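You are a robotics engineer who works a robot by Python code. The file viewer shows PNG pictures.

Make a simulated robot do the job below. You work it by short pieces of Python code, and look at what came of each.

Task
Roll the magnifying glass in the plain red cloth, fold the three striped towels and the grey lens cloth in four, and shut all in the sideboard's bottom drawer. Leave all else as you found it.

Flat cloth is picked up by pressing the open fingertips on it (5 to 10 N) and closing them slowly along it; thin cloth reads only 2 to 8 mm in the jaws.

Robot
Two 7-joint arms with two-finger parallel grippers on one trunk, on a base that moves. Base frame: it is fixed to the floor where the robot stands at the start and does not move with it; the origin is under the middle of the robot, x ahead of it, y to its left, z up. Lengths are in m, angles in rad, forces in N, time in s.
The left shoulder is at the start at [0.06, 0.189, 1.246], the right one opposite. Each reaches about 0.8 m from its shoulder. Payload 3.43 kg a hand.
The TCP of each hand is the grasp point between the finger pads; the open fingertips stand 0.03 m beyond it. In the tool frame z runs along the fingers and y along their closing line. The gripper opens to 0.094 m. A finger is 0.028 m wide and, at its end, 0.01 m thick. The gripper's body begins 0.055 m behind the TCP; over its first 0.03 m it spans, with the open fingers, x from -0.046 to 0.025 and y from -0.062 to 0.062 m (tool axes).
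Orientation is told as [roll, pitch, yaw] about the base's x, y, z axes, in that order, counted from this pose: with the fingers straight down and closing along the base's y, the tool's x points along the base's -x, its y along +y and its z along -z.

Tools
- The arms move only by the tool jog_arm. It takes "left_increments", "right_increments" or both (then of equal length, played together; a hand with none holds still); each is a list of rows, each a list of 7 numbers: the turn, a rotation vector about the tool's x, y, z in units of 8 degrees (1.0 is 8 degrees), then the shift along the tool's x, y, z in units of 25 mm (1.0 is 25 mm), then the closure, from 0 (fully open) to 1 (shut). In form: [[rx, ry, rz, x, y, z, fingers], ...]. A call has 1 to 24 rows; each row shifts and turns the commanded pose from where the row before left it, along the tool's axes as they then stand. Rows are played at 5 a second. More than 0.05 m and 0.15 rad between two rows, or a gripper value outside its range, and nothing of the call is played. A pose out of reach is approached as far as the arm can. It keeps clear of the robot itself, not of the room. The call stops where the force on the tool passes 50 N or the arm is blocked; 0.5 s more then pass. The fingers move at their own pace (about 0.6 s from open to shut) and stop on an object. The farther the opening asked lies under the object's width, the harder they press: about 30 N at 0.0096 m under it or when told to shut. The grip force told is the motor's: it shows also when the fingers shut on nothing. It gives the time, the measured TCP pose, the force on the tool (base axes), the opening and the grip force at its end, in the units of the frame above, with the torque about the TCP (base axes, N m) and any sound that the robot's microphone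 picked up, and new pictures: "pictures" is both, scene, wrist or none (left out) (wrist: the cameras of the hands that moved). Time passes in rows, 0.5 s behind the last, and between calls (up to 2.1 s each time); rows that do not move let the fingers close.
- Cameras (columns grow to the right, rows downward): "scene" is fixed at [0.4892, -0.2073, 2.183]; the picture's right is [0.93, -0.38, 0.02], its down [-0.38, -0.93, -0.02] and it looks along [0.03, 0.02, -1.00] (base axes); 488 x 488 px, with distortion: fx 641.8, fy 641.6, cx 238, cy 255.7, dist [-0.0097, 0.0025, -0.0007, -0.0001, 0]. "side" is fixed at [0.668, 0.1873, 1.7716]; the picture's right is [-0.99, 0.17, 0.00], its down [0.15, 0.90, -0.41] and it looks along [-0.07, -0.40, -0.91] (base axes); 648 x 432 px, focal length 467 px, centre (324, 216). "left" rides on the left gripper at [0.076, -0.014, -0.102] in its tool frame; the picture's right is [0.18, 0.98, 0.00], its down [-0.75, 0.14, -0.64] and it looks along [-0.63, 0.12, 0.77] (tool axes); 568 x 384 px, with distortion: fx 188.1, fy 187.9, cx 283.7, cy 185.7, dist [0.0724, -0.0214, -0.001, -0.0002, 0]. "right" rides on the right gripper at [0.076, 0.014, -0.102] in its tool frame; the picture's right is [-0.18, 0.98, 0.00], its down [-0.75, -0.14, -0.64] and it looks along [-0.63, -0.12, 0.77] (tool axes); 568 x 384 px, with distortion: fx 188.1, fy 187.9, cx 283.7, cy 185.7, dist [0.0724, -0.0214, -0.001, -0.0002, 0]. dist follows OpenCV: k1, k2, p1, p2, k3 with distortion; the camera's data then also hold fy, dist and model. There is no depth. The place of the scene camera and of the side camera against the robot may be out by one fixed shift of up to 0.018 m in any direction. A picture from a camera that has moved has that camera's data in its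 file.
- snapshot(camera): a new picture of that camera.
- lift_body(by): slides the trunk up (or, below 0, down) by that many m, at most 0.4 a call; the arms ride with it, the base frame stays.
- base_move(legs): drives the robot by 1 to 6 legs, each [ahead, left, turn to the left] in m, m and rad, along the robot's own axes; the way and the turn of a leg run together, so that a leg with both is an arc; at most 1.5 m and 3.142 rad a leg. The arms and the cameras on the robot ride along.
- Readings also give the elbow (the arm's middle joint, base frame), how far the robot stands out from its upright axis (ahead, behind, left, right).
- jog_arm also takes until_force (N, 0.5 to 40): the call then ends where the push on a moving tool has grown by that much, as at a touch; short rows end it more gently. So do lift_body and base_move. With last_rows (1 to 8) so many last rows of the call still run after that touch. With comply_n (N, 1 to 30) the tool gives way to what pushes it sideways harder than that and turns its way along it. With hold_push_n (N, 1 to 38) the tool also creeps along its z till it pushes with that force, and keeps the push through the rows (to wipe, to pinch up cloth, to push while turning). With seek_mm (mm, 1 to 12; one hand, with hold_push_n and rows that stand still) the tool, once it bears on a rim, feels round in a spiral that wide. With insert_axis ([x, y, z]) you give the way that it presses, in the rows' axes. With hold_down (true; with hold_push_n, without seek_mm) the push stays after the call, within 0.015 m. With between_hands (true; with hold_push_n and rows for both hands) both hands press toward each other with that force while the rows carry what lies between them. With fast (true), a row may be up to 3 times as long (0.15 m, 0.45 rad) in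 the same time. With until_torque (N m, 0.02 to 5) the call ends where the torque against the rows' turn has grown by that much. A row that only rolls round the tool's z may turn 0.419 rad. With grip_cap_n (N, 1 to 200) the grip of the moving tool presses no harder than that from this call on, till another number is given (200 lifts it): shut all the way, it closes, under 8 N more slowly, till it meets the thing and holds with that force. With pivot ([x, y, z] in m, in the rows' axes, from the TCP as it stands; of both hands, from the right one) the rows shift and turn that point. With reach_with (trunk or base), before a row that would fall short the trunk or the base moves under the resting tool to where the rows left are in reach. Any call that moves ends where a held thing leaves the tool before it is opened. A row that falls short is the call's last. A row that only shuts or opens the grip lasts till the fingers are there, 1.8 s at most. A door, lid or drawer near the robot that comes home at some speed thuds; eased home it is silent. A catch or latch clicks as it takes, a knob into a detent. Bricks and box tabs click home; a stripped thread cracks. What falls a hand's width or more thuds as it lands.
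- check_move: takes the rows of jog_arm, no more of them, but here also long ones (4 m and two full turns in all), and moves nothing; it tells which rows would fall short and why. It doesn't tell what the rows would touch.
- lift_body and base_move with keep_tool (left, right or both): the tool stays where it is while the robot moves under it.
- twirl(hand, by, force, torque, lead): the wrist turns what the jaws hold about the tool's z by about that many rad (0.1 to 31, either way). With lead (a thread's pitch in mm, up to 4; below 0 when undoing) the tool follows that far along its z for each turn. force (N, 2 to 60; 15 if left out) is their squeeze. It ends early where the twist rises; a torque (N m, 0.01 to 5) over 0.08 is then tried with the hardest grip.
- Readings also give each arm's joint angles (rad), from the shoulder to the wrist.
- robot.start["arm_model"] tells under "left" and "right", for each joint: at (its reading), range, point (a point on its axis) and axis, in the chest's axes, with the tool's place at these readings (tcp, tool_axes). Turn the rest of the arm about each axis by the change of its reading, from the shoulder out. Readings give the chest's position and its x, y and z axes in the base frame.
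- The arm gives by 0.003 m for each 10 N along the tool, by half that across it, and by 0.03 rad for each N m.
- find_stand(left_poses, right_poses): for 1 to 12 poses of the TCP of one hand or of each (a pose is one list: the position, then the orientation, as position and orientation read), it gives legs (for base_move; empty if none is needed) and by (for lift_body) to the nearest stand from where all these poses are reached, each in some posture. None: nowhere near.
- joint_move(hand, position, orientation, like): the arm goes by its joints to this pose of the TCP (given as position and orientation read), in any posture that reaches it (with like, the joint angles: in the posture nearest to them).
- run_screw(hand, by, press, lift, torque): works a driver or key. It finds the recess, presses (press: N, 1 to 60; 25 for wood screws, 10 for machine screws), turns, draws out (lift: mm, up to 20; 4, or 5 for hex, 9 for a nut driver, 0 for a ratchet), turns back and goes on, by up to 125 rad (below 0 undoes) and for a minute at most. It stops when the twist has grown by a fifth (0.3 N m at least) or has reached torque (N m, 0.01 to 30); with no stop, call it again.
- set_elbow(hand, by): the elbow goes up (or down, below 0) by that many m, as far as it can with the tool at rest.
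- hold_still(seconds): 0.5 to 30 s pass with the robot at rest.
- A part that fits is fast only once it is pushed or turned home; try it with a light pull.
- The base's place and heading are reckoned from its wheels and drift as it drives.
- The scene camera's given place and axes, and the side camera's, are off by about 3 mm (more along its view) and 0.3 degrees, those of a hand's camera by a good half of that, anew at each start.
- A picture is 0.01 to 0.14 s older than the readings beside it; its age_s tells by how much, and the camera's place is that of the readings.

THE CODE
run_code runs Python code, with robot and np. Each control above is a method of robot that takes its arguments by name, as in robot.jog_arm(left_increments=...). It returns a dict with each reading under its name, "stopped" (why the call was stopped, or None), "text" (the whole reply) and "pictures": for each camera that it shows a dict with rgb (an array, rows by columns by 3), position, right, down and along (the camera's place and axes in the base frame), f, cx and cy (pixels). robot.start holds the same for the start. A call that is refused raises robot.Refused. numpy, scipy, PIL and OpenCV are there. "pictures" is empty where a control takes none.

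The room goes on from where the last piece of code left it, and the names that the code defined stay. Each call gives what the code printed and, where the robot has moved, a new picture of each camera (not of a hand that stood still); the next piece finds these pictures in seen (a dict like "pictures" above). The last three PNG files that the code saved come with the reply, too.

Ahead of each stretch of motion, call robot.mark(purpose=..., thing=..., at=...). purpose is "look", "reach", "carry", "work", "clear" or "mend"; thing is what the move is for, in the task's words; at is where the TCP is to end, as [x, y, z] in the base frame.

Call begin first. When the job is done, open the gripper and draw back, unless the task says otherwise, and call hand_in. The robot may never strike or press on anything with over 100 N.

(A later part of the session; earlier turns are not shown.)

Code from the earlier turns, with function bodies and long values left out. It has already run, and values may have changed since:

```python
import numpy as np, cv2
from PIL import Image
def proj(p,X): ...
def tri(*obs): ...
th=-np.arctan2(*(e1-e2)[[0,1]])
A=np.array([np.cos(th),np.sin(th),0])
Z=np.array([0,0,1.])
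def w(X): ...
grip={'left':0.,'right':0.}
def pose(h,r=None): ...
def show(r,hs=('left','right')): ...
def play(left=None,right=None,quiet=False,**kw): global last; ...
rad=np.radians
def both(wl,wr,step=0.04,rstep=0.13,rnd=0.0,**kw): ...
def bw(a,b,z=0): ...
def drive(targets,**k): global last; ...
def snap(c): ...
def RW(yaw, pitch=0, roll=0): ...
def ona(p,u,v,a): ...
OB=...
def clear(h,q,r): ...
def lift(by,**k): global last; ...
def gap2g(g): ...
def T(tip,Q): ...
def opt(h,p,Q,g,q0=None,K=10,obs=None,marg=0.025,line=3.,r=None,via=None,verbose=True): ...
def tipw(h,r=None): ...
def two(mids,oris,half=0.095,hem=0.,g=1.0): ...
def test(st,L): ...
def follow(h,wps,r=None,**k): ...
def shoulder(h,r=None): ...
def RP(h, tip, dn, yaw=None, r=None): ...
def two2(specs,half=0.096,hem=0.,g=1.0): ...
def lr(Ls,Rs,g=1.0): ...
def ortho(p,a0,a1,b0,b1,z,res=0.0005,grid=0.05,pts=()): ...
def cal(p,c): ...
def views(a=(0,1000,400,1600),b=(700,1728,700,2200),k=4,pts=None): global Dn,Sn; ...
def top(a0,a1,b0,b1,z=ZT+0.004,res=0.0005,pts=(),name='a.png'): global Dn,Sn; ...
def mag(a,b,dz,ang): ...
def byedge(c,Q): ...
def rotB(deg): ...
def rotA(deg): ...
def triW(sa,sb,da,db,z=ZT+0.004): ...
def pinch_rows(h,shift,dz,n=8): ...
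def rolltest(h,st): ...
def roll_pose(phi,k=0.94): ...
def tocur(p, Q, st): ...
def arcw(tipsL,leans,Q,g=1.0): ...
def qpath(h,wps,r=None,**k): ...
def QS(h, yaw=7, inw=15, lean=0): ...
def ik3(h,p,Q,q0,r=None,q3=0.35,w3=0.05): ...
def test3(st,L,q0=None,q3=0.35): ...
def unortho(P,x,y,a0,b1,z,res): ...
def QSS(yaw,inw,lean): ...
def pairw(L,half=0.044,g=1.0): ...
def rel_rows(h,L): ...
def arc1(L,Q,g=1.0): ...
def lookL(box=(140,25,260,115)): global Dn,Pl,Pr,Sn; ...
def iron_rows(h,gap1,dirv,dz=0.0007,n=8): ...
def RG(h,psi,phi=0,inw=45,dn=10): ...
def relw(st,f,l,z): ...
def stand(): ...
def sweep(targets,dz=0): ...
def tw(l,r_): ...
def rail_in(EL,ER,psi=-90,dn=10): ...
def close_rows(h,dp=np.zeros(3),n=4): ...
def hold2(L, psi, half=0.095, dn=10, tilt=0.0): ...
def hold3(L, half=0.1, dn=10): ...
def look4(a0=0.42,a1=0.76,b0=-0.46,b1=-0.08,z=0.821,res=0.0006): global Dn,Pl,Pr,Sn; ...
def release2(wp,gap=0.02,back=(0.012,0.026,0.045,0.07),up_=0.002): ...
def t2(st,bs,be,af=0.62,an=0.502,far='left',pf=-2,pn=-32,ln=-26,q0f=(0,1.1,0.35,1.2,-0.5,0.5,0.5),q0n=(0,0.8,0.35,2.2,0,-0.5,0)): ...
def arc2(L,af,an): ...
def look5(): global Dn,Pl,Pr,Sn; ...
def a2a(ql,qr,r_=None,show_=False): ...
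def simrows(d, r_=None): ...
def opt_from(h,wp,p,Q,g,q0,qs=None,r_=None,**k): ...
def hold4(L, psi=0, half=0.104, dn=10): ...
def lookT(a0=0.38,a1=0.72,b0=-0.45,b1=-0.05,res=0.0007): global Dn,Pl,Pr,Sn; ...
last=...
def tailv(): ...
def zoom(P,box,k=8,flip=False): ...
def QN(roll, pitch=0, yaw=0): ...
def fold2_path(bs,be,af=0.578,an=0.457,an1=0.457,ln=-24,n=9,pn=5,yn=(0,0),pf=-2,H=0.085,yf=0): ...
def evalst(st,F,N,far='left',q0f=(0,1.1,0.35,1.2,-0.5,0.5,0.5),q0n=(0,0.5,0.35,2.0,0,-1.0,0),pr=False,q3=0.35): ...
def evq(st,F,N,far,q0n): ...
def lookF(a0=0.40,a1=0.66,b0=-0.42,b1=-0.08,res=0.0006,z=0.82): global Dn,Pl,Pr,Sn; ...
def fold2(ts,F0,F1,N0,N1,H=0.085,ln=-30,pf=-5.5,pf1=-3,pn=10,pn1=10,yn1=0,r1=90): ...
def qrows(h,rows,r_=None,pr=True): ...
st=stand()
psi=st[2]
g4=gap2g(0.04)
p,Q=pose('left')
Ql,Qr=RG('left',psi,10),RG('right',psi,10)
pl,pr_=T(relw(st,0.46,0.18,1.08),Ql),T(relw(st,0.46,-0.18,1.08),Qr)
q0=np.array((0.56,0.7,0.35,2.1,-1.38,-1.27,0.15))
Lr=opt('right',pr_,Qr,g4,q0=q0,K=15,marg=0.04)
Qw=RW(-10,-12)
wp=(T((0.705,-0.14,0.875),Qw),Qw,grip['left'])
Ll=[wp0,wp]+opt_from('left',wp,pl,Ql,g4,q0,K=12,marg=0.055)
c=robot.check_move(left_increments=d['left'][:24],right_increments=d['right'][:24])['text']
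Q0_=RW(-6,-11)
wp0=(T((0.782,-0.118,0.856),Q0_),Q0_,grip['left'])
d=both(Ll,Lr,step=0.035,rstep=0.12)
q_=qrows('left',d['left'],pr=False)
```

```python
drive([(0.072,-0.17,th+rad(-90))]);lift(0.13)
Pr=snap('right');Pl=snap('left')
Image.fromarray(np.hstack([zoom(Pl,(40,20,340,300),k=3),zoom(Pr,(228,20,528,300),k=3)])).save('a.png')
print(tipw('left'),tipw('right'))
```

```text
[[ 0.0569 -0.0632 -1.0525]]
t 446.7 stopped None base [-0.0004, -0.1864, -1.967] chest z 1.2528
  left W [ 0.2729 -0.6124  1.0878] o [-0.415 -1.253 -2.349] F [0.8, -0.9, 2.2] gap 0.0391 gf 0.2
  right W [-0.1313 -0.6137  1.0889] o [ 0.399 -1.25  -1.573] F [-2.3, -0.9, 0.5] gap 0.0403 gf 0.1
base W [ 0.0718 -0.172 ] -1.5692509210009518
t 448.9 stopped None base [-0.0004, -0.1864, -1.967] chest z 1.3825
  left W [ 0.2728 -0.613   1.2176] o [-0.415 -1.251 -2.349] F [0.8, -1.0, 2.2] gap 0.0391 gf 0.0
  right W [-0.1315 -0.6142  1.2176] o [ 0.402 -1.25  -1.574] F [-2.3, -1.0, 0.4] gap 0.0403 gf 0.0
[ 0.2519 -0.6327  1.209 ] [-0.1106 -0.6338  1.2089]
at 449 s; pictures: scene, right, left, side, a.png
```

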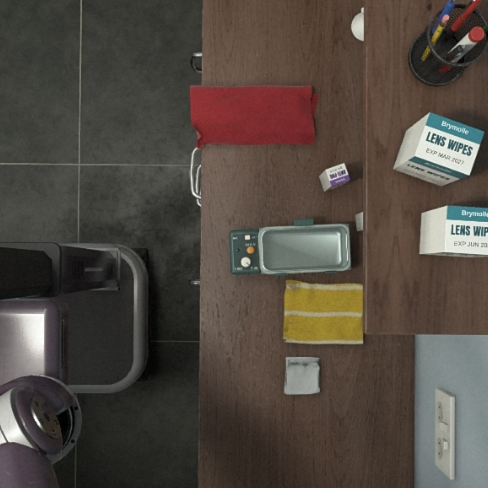

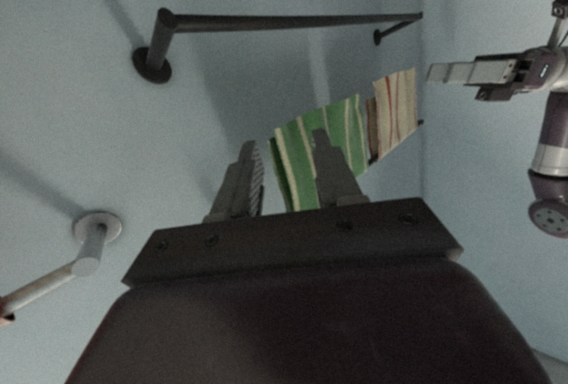

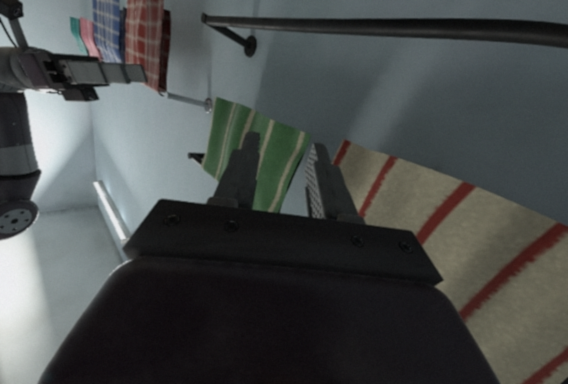

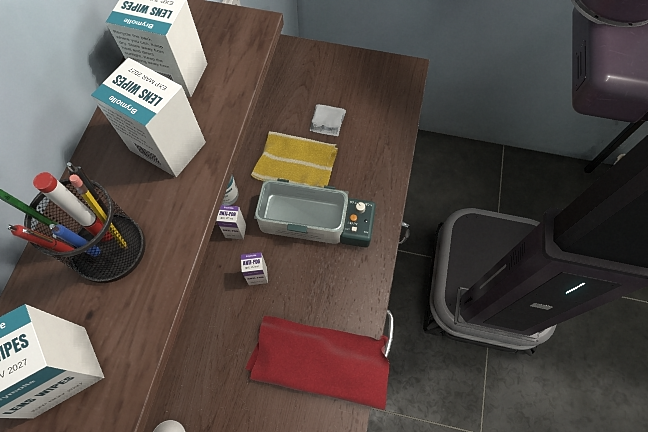

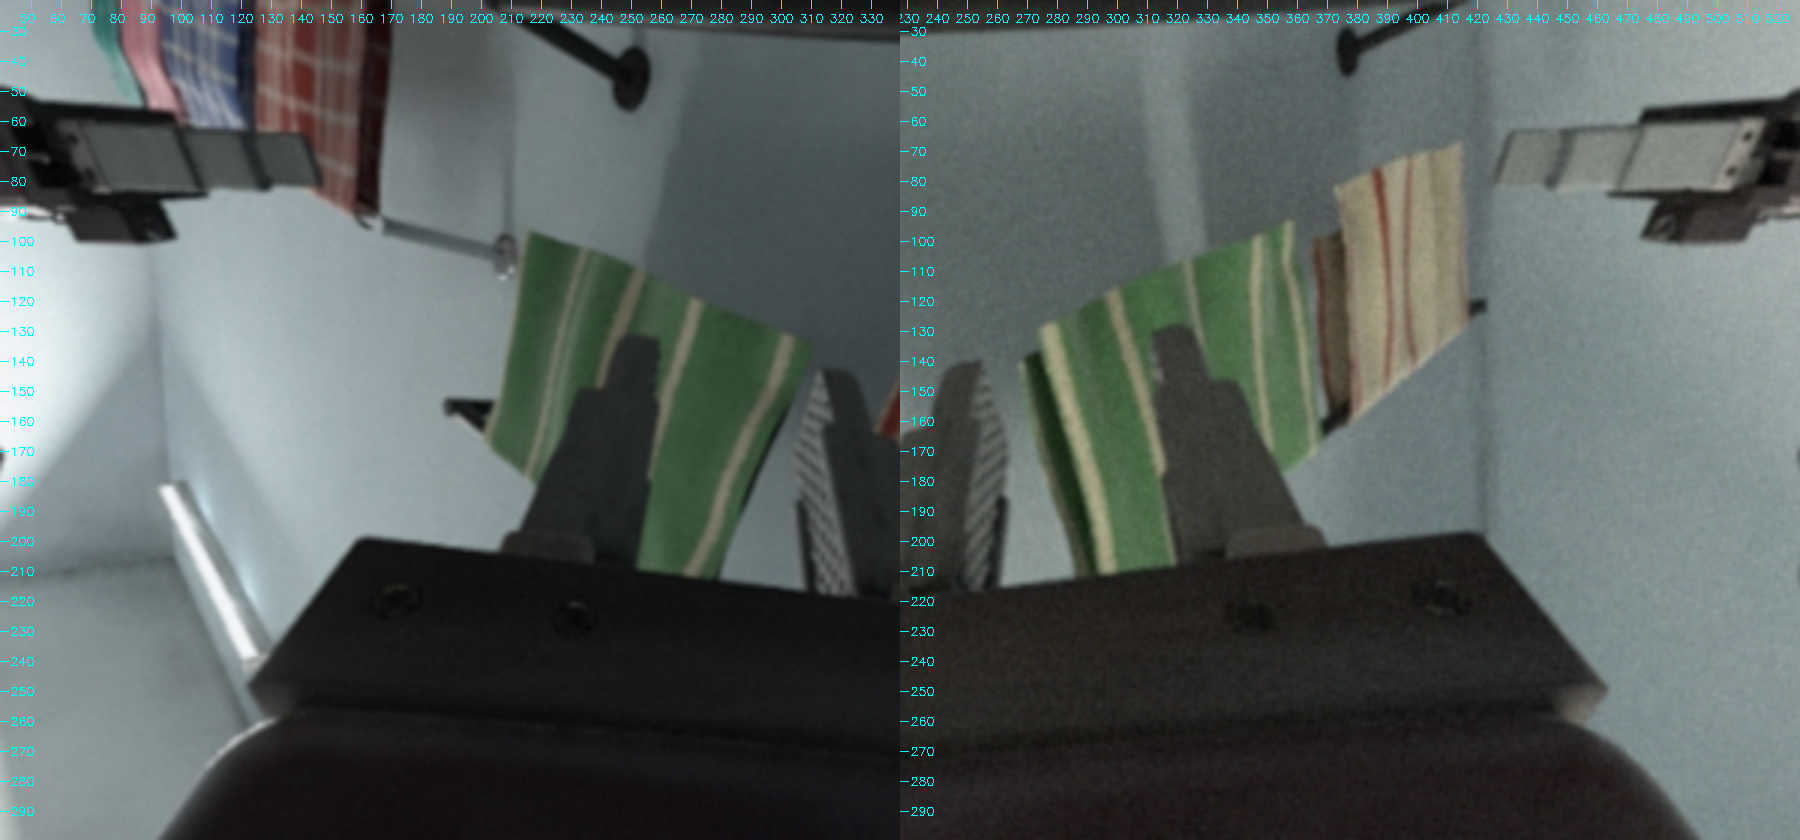

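```python
def bright(P,g=1.6):
    q=dict(P);q['rgb']=np.clip(P['rgb'].astype(float)*g,0,255).astype(np.uint8);return q
Image.fromarray(np.vstack([np.hstack([zoom(bright(Pl),(200,80,250,130),k=8),zoom(bright(Pl),(285,115,335,165),k=8),zoom(bright(Pl),(330,120,380,170),k=8)]),np.hstack([zoom(bright(Pr),(255,110,305,160),k=8),zoom(bright(Pr),(340,75,390,125),k=8),zoom(bright(Pr),(385,55,435,105),k=8)])])).save('a.png')
def t3(l,r_):
    X,e=tri((Pl,*l),(Pr,*r_));print(w(X).round(4),e);return w(X)
ER=t3((215,96.5),(273.5,128));EL=t3((310.5,134.5),(359,92.5))
t3((347,139),(372.5,81.5));t3((202,14),(423,14));
```

```text
[-0.0348 -0.7387  1.1984] [0.0019, 0.0019]
[ 0.2018 -0.7411  1.197 ] [0.0013, 0.0013]
[ 0.2532 -0.7378  1.1865] [0.0012, 0.0012]
[ 0.1368 -0.6148  1.1299] [0.0, 0.0]
at 449 s; pictures: a.png
```

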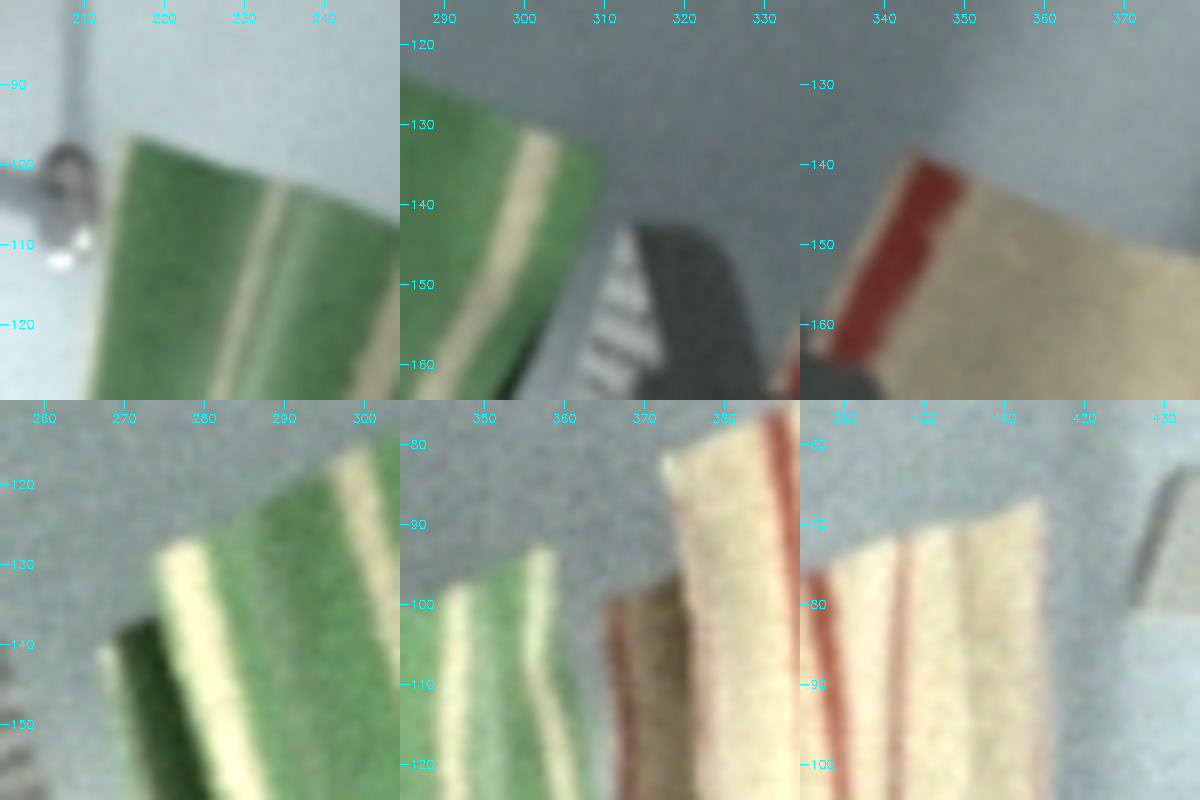

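```python
print('back corner',w(ona(Pr,266.5,140.5,-0.036)).round(4))
wl,wr=rail_in(EL,ER)
d=both(wl,wr,step=0.022,rnd=0.02);simrows(d)
c=robot.check_move(left_increments=d['left'],right_increments=d['right'])['text'];print(c[:300])
robot.mark(purpose='reach',thing='green striped towel',at=[float(x) for x in wl[-1][0]])
play(**d)
Pr=snap('right');Pl=snap('left')
def hv():
    Image.fromarray(np.hstack([bright(P,1.4)['rgb'][:260,84:484][::-1,::-1] for P in(Pl,Pr)])).resize((1800,585),Image.BICUBIC).save('a.png')
hv()
```

```text
back corner [-0.036  -0.7642  1.2121]
left [ 0.1736 -0.7468  1.202 ]
right [-0.0065 -0.7443  1.2034]
arm gaps [0.228 0.228 0.228 0.228 0.228 0.228 0.228] 
hand gaps [0.38  0.357 0.333 0.308 0.279 0.25  0.221] 
 {'lrail': 0.018, 'rrail': 0.021} [ 0.22  0.99  0.14  1.88 -1.03 -1.33  0.12] [ 0.14  0.82  0.44  1.73 -0.95 -1.31  0.13]
every row is in reach
t 450.8 stopped None base [-0.0004, -0.1864, -1.967] chest z 1.3827
  left W [ 0.1938 -0.7249  1.2079] o [-0.023 -1.396 -2.73 ] F [1.1, -0.9, 2.3] gap 0.0391 gf 0.2
  right W [-0.0265 -0.723   1.2095] o [ 0.    -1.396 -1.185] F [-2.4, -1.3, 0.1] gap 0.0403 gf 0.1
at 451 s; pictures: scene, right, left, side, a.png
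```

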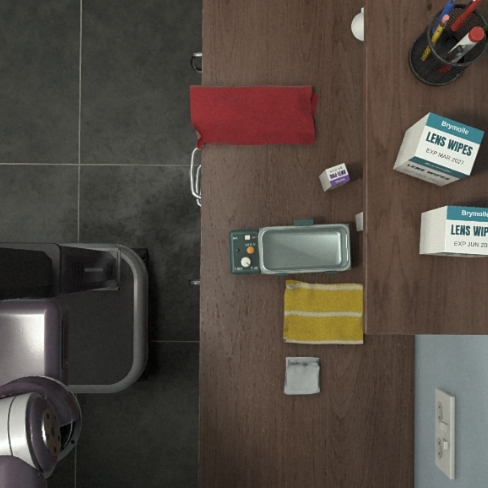

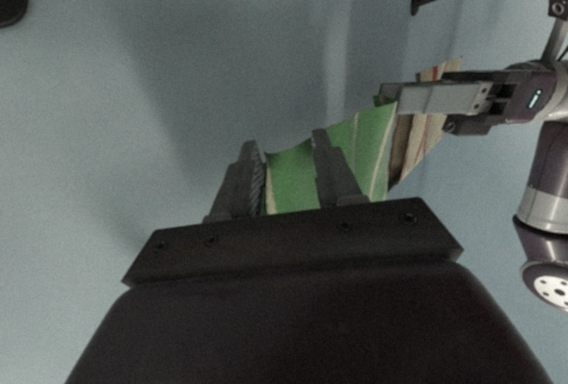

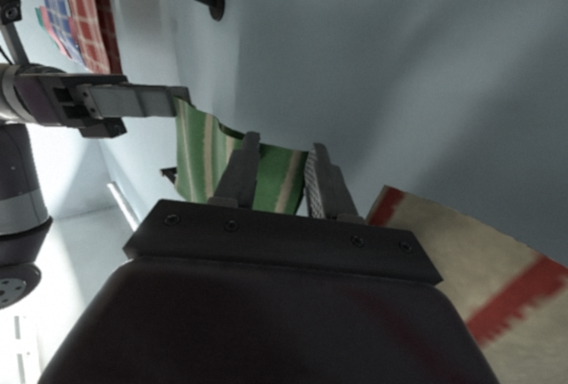

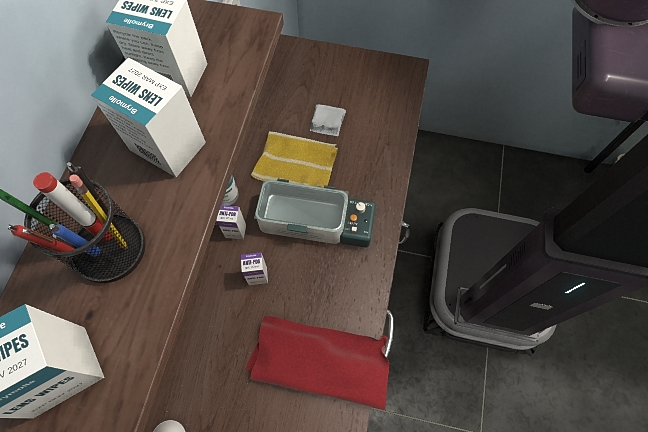

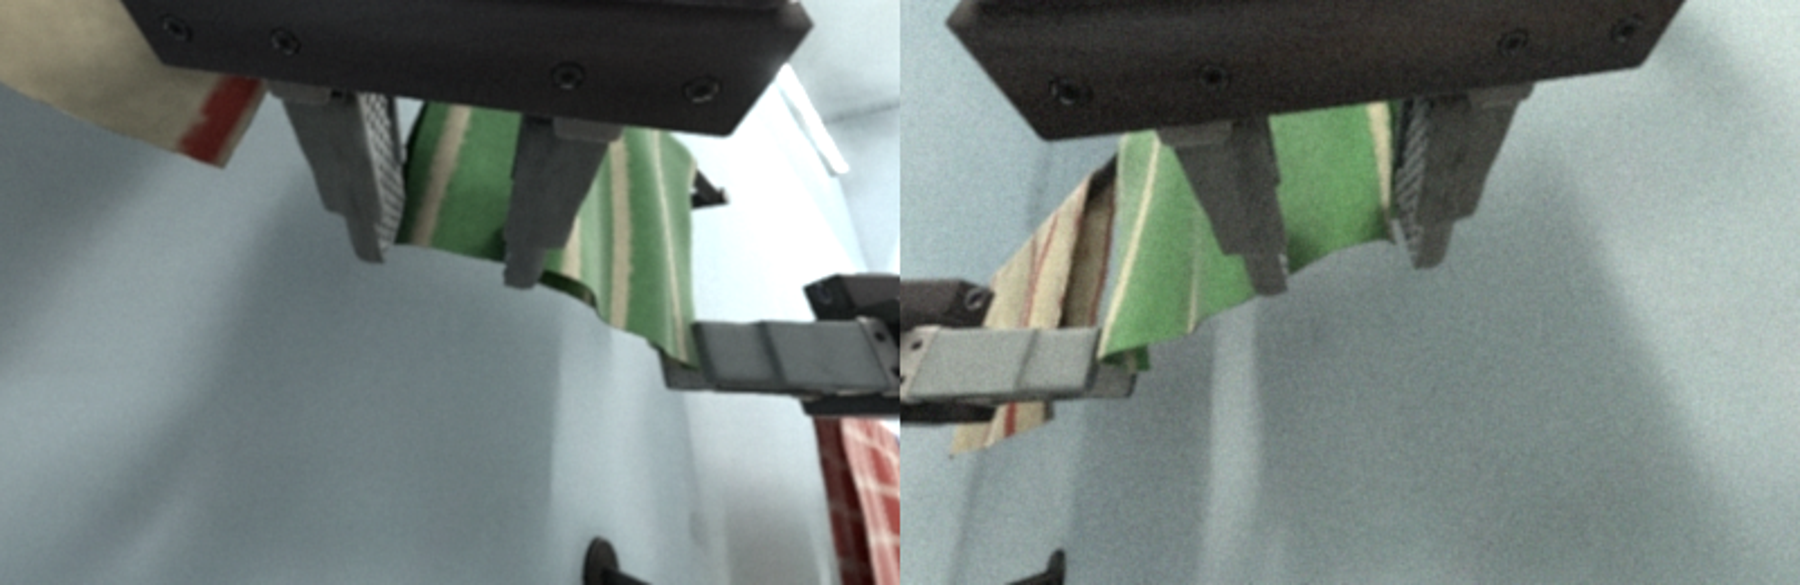

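```python
Image.fromarray(np.vstack([np.hstack([zoom(bright(Pl,2),(260,120,340,220),k=5),zoom(bright(Pl,1.4),(150,70,250,170),k=5)]),np.hstack([zoom(bright(Pr,1.8),(230,120,310,220),k=5),zoom(bright(Pr,1.5),(340,60,440,160),k=5)])])).save('a.png')
```

```text
at 451 s; pictures: a.png
```

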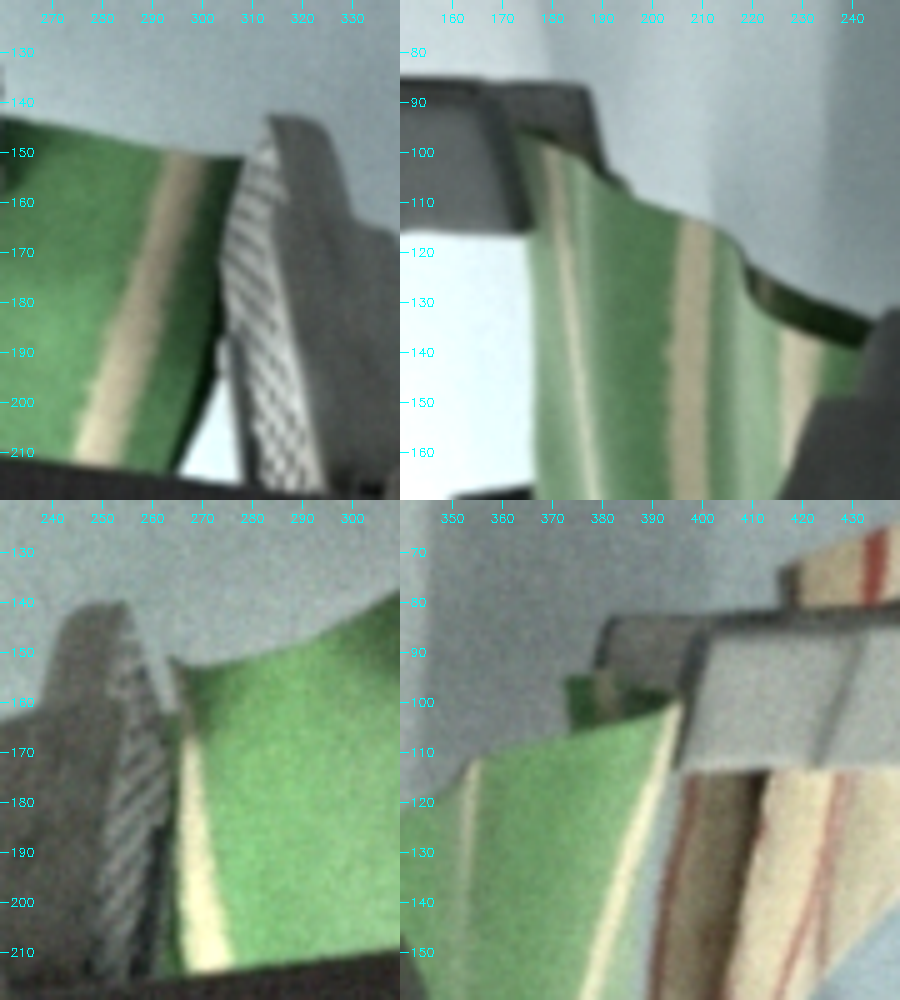

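```python
for nm,X in(('EL',EL),('ER',ER),('BL',(0.20,-0.765,1.212)),('BR',(-0.036,-0.7642,1.2121))):
    print(nm,proj(Pl,bw(*X)).round(1),proj(Pr,bw(*X)).round(1))
print('stripe at hem');t3((297,150),(395.5,100.5));t3((297,150),(380.5,95));
print(w(Pl['position']),w(Pr['position']))
p,Q=pose('left');print([w(p+Q@[x,y,0.03]).round(3) for x in(-.014,.014) for y in(-.02,.02)])
```

```text
EL [[310.5 162.8]] [[399.4  90.7]]
ER [[165.4  91.7]] [[259.3 163.4]]
BL [[320.8 173.7]] [[378.9 104.6]]
BR [[186.5 104.2]] [[244.1 173.8]]
stripe at hem
[ 0.1865 -0.7411  1.1996] [0.0064, 0.0064]
[ 0.1792 -0.7543  1.1971] [0.0009, 0.0009]
[ 0.2639 -0.6347  1.1507] [-0.098  -0.6324  1.1511]
[array([ 0.157, -0.733,  1.217]), array([ 0.185, -0.762,  1.216]), array([ 0.16 , -0.73 ,  1.189]), array([ 0.189, -0.758,  1.189])]
at 451 s; pictures: none, as the robot has not moved
```

```python
play(left=close_rows('left',pose('left')[1][:,2]*0.004),right=close_rows('right',pose('right')[1][:,2]*0.005))
Pr=snap('right');Pl=snap('left');hv();print(tipw('left'),tipw('right'))
```

```text
t 458.4 stopped None base [-0.0004, -0.1864, -1.967] chest z 1.3827
  left W [ 0.1917 -0.7272  1.2072] o [-0.005 -1.402 -2.747] F [0.9, -1.0, 2.2] gap 0.0024 gf 16.4
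  right W [-0.0239 -0.7268  1.2085] o [-0.021 -1.398 -1.164] F [-2.5, -1.3, 0.4] gap 0.0118 gf 29.8
[ 0.1708 -0.7482  1.2022] [-0.003  -0.7477  1.2033]
at 459 s; pictures: scene, right, left, side, a.png
```

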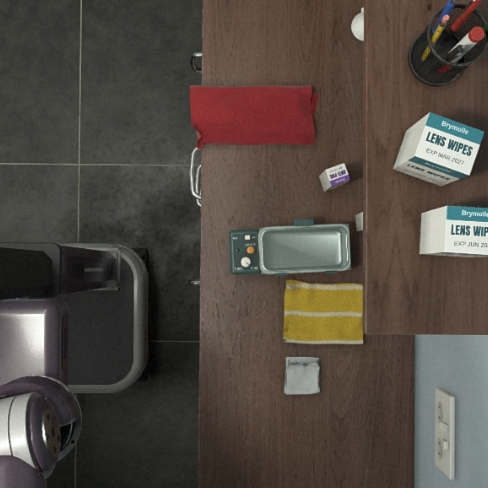

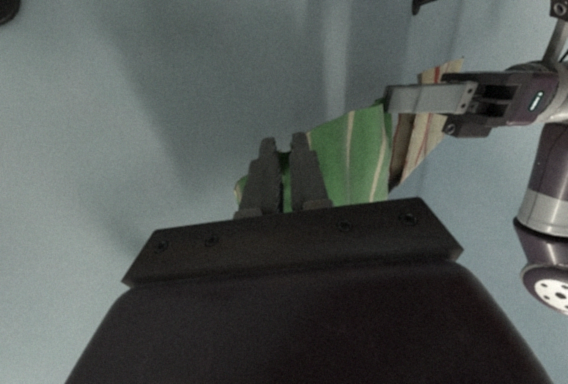

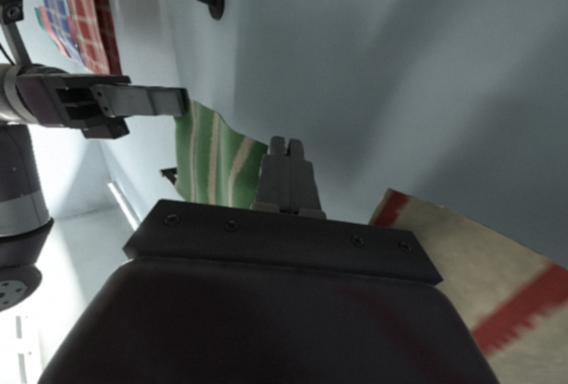

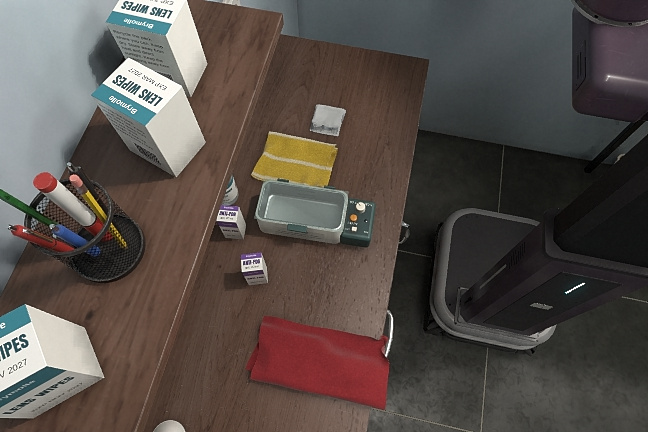

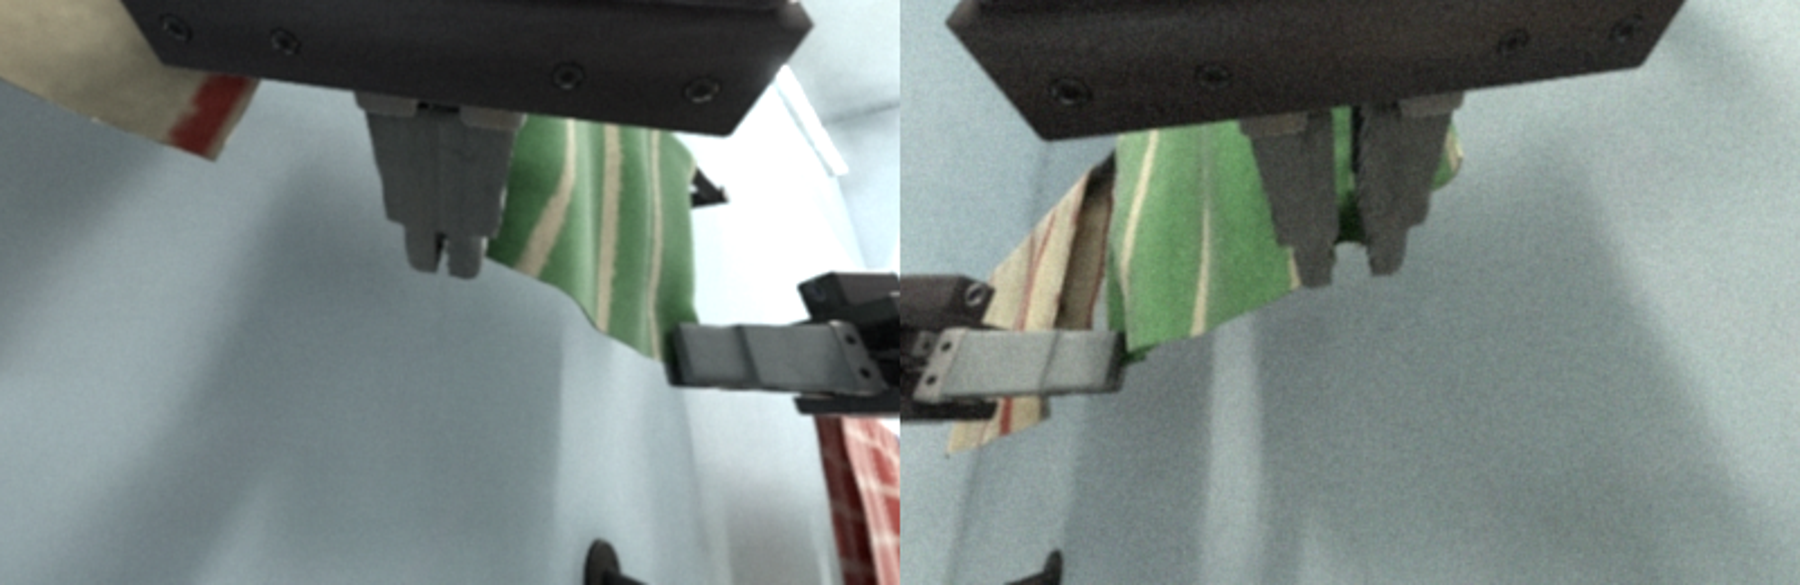

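```python
last=robot.hold_still(seconds=0.5);show(last)
Pr=snap('right');Pl=snap('left')
Image.fromarray(np.hstack([zoom(bright(Pr,2.2),(230,110,340,220),k=6),zoom(bright(Pl,1.8),(140,60,250,170),k=6),zoom(bright(Pl,2.2),(230,110,340,220),k=6)])).save('a.png')
```

```text
t 459.0 stopped None base [-0.0004, -0.1864, -1.967] chest z 1.3827
  left W [ 0.1916 -0.7273  1.2071] o [-0.005 -1.402 -2.747] F [0.8, -0.8, 2.2] gap 0.0024 gf 17.2
  right W [-0.0239 -0.7268  1.2085] o [-0.021 -1.398 -1.166] F [-2.7, -1.1, 0.5] gap 0.0118 gf 30.6
at 459 s; pictures: scene, side, a.png
```

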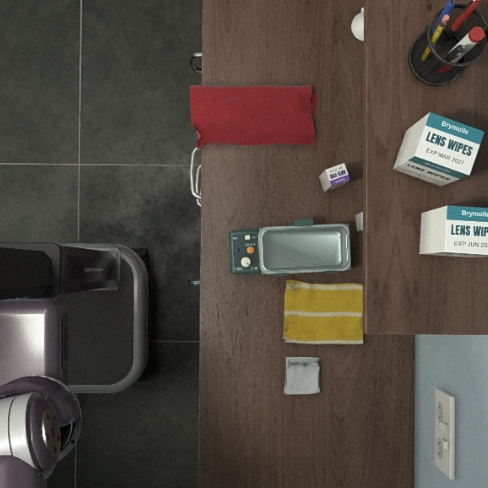

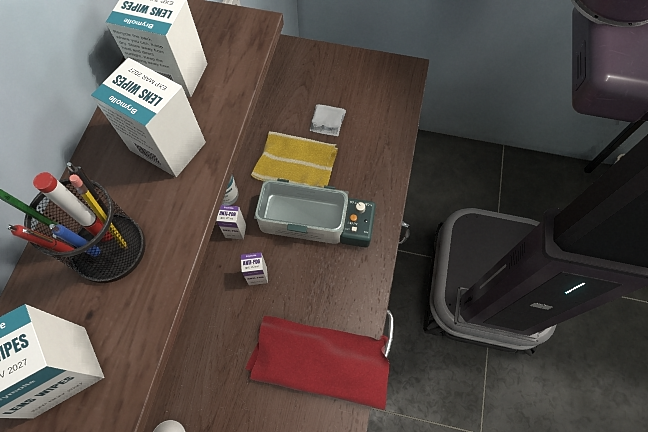

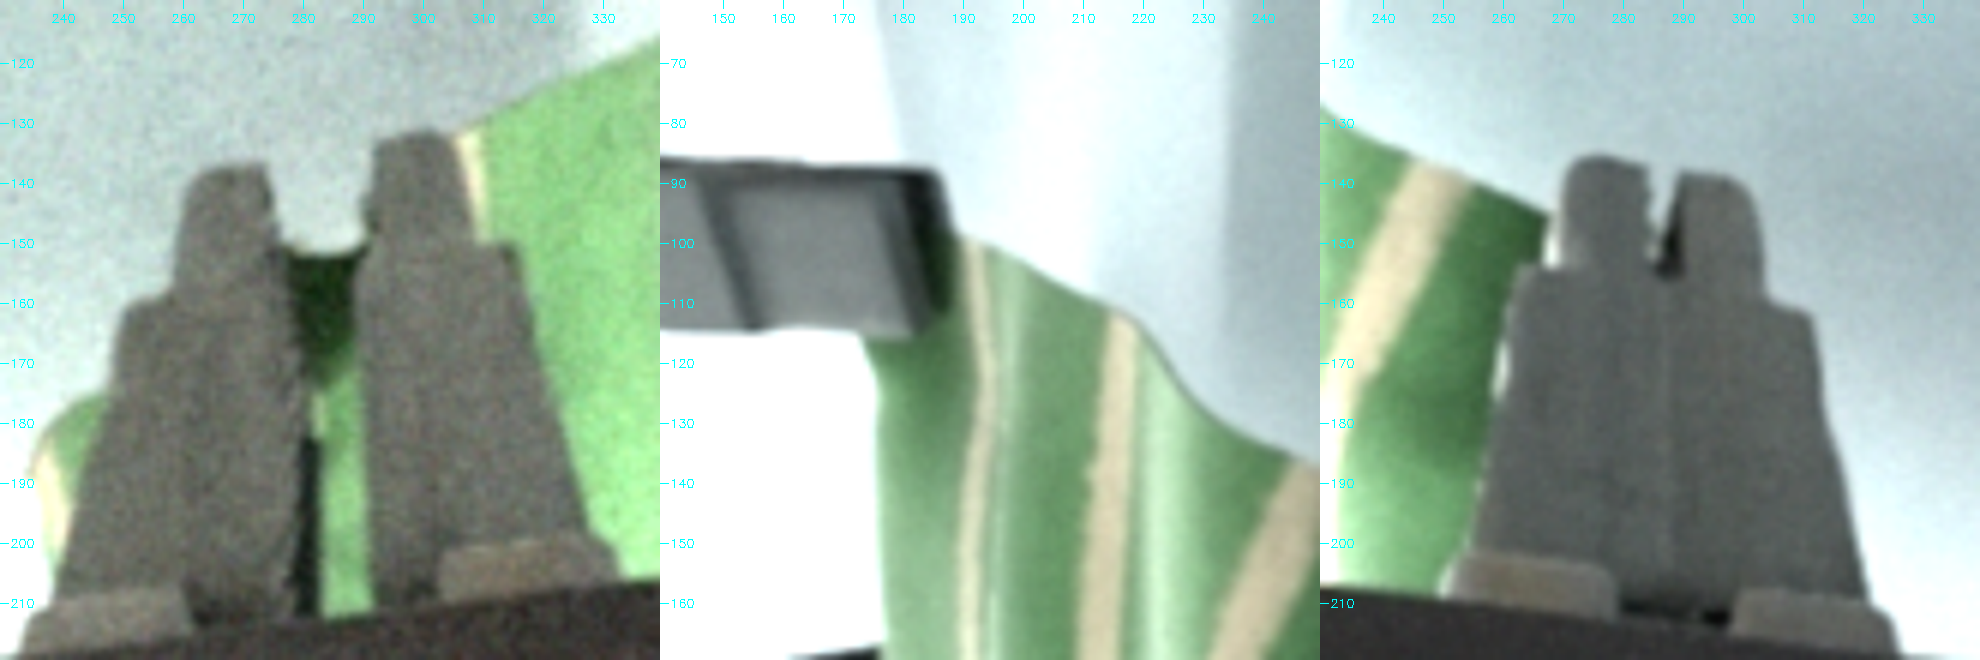

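```python
robot.mark(purpose='carry',thing='green striped towel',at=[float(x) for x in bw(0.084,-0.53,1.26)])
wl,wr=hold2([(0.084,-0.715,1.204,6)],-90,half=0.094)
play(**both(wl,wr,step=0.012))
Pr=snap('right');Pl=snap('left')
def jaws(g=2.0): Image.fromarray(np.hstack([zoom(bright(Pl,g),(200,80,360,220),k=5),zoom(bright(Pr,g),(200,80,360,220),k=5)])).save('a.png')
jaws()
```

```text
t 460.1 stopped None base [-0.0004, -0.1864, -1.967] chest z 1.3824
  left W [ 0.1989 -0.6949  1.212 ] o [-0.288 -1.307 -2.472] F [0.8, -0.7, 1.5] gap 0.0024 gf 16.6
  right W [-0.0305 -0.6943  1.2125] o [ 0.295 -1.308 -1.47 ] F [-2.1, -1.3, 0.2] gap 0.012 gf 30.4
at 460 s; pictures: scene, right, left, side, a.png
```

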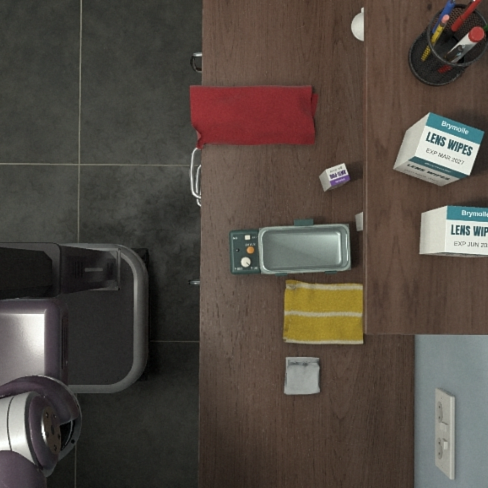

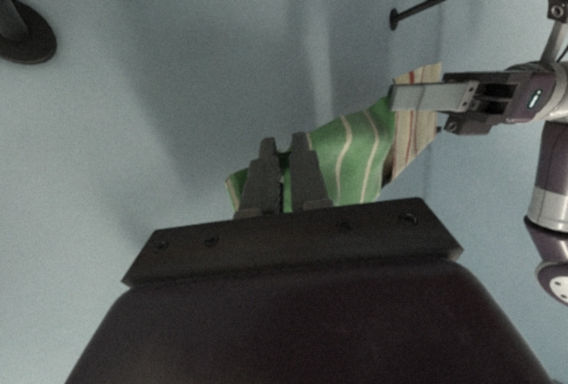

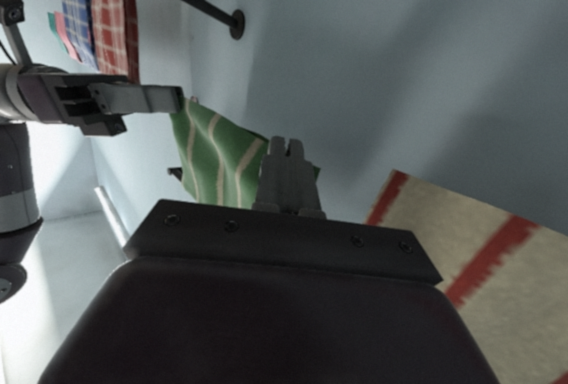

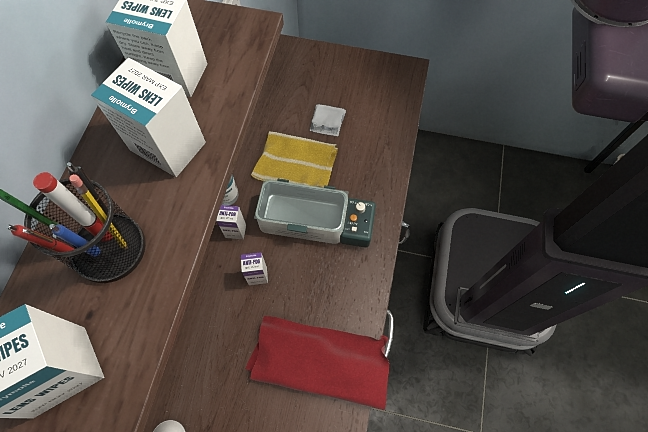

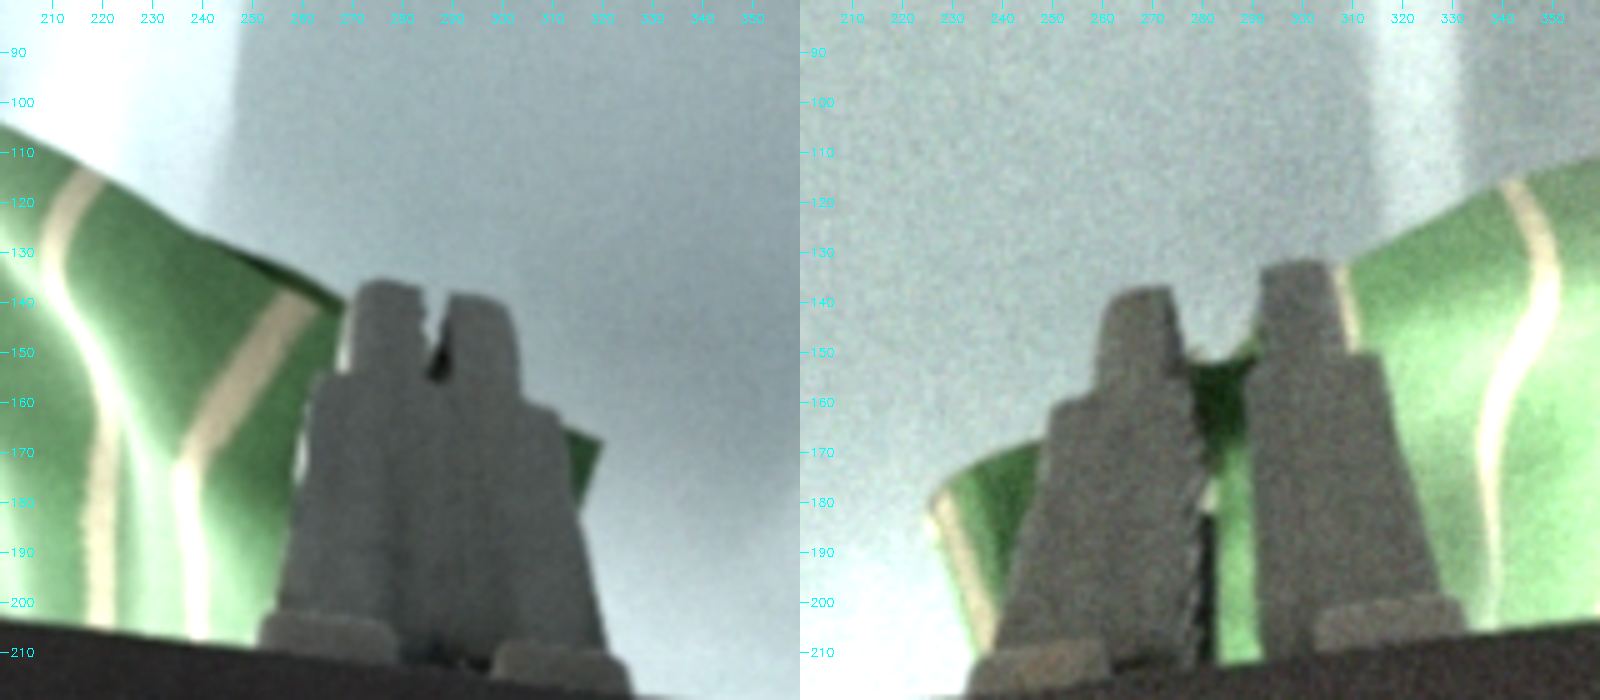

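```python
wl,wr=hold3([(0.082,-0.66,1.218,20,-90),(0.078,-0.59,1.248,40,-90),(0.072,-0.52,1.28,56,-90)],0.101)
d=both(wl,wr,step=0.022,rnd=0.02);print(len(d['left']));simrows(d)
c=robot.check_move(left_increments=d['left'],right_increments=d['right'])['text'];print(c[:300])
if 'would fall short' not in c:
    play(**d);Pr=snap('right');Pl=snap('left')
    Image.fromarray(np.hstack([bright(P,1.3)['rgb'][::-1,::-1] for P in(Pl,Pr)])).resize((1988,672),Image.BICUBIC).save('a.png')
```

```text
10
arm gaps [0.228 0.228 0.228 0.228 0.228 0.228 0.228 0.228 0.228 0.228] 
hand gaps [0.233 0.238 0.242 0.242 0.242 0.242 0.242 0.242 0.242 0.242] 
 {} [ 0.32  0.29 -0.04  2.54 -1.87 -0.88  1.38] [ 0.31  0.19  0.13  2.45 -1.86 -0.88  1.4 ]
every row is in reach
t 462.7 stopped None base [-0.0004, -0.1864, -1.967] chest z 1.3798
  left W [ 0.193  -0.5112  1.3   ] o [-0.712 -0.466 -2.117] F [-6.1, 2.6, 0.7] gap 0.0024 gf 16.8
  right W [-0.0487 -0.5114  1.2997] o [ 0.719 -0.464 -1.831] F [5.3, -3.1, 0.1] gap 0.012 gf 30.2
at 464 s; pictures: scene, right, left, side, a.png
```

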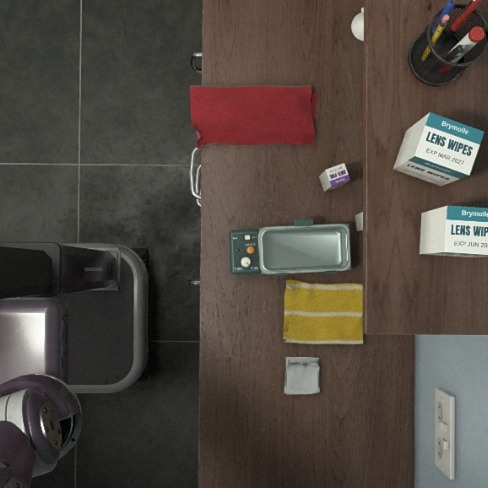

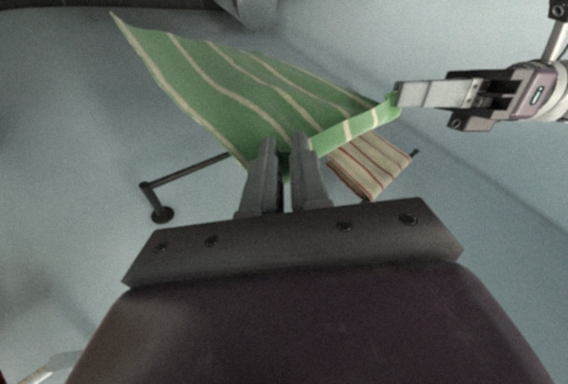

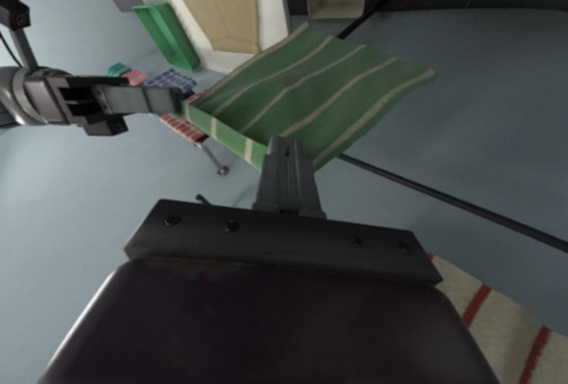

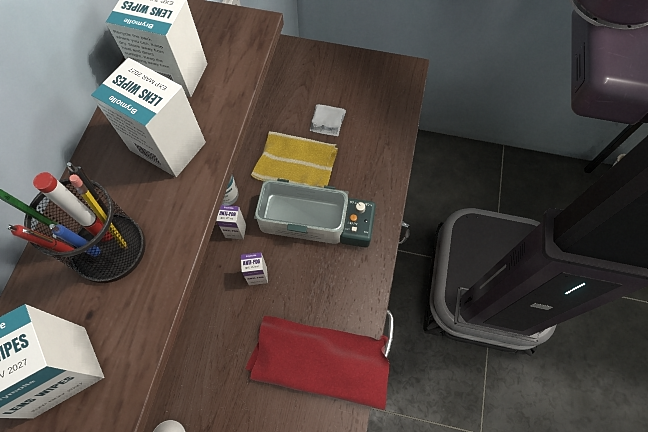

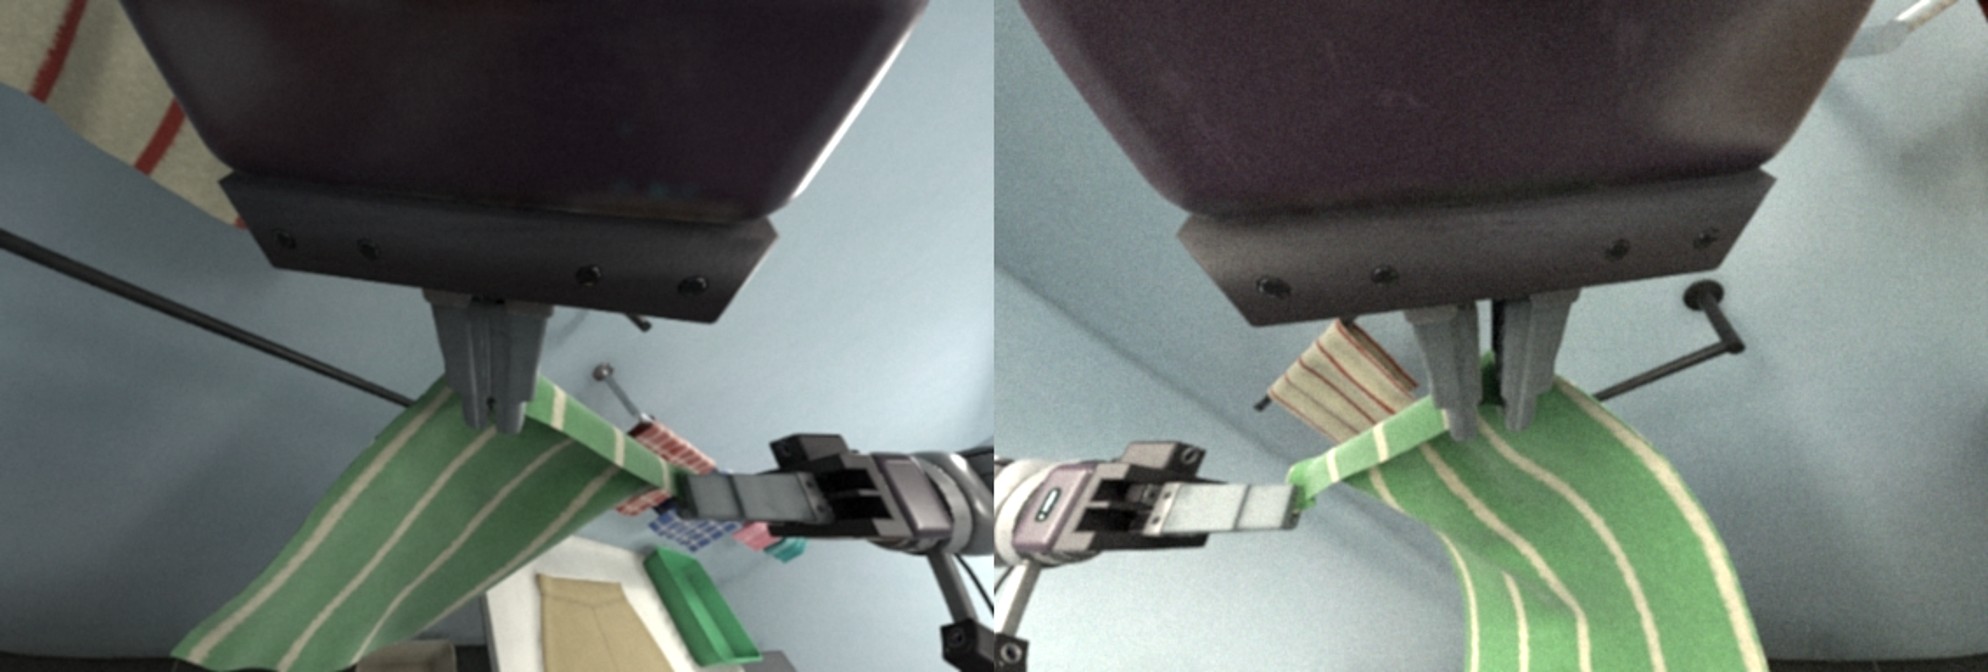

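```python
st=(0.085,-0.26,0,1.21)
for h,sg in(('left',1),):
    test3(st,[(h,(a_,-0.26+sg*0.097,z_),RG(h,0,ph)) for a_,z_,ph in((0.405,1.05,62),(0.50,1.02,66),(0.62,0.96,72),(0.71,0.94,78),(0.62,0.955,80),(0.5,0.895,83),(0.446,0.83,85))],q0=np.array(last[h+'_joint angles']))
wl,wr=hold3([(0.072,-0.505,1.255,59,-90),(0.072,-0.492,1.22,62,-90)],0.0975)
d=both(wl,wr,step=0.02);simrows(d)
print(robot.check_move(left_increments=d['left'],right_increments=d['right'])['text'][:300])
```

```text
(0.085, -0.26, 0, 1.21)
   left [ 0.405 -0.163  1.05 ] [ 0.31  0.25  0.35  2.39 -1.78 -0.82  1.26] 0.0 0.0 {}
   left [ 0.5   -0.163  1.02 ] [ 0.21  0.49  0.35  1.98 -1.91 -0.85  1.59] 0.0 0.0 {}
   left [ 0.62  -0.163  0.96 ] [ 0.15  0.89  0.35  1.28 -2.16 -0.99  2.07] 0.0 0.0 {}
   left [ 0.71  -0.163  0.94 ] [ 0.12  1.51  0.24  0.13 -2.38 -1.46  2.69] 0.0 0.0 {}
   left [ 0.62  -0.163  0.955] [ 0.14  0.96  0.35  1.13 -2.27 -1.1   2.28] 0.0 0.0 {}
   left [ 0.5   -0.163  0.895] [ 0.19  0.93  0.35  1.63 -2.08 -0.87  1.86] 0.0 0.0 {'cleaner': 0.05, 'panel': 0.057}
   left [ 0.446 -0.163  0.83 ] [ 0.21  1.1   0.35  1.7  -1.94 -0.78  1.62] 0.0 0.0 {'sb': 0.034, 'panel': 0.024}
arm gaps [0.228 0.228 0.228 0.228] 
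hand gaps [0.238 0.235 0.235 0.235] 
 {} [ 0.32  0.41  0.09  2.53 -1.76 -0.81  1.21] [ 0.31  0.28  0.31  2.42 -1.76 -0.82  1.25]
every row is in reach
at 467 s; pictures: scene, side
```

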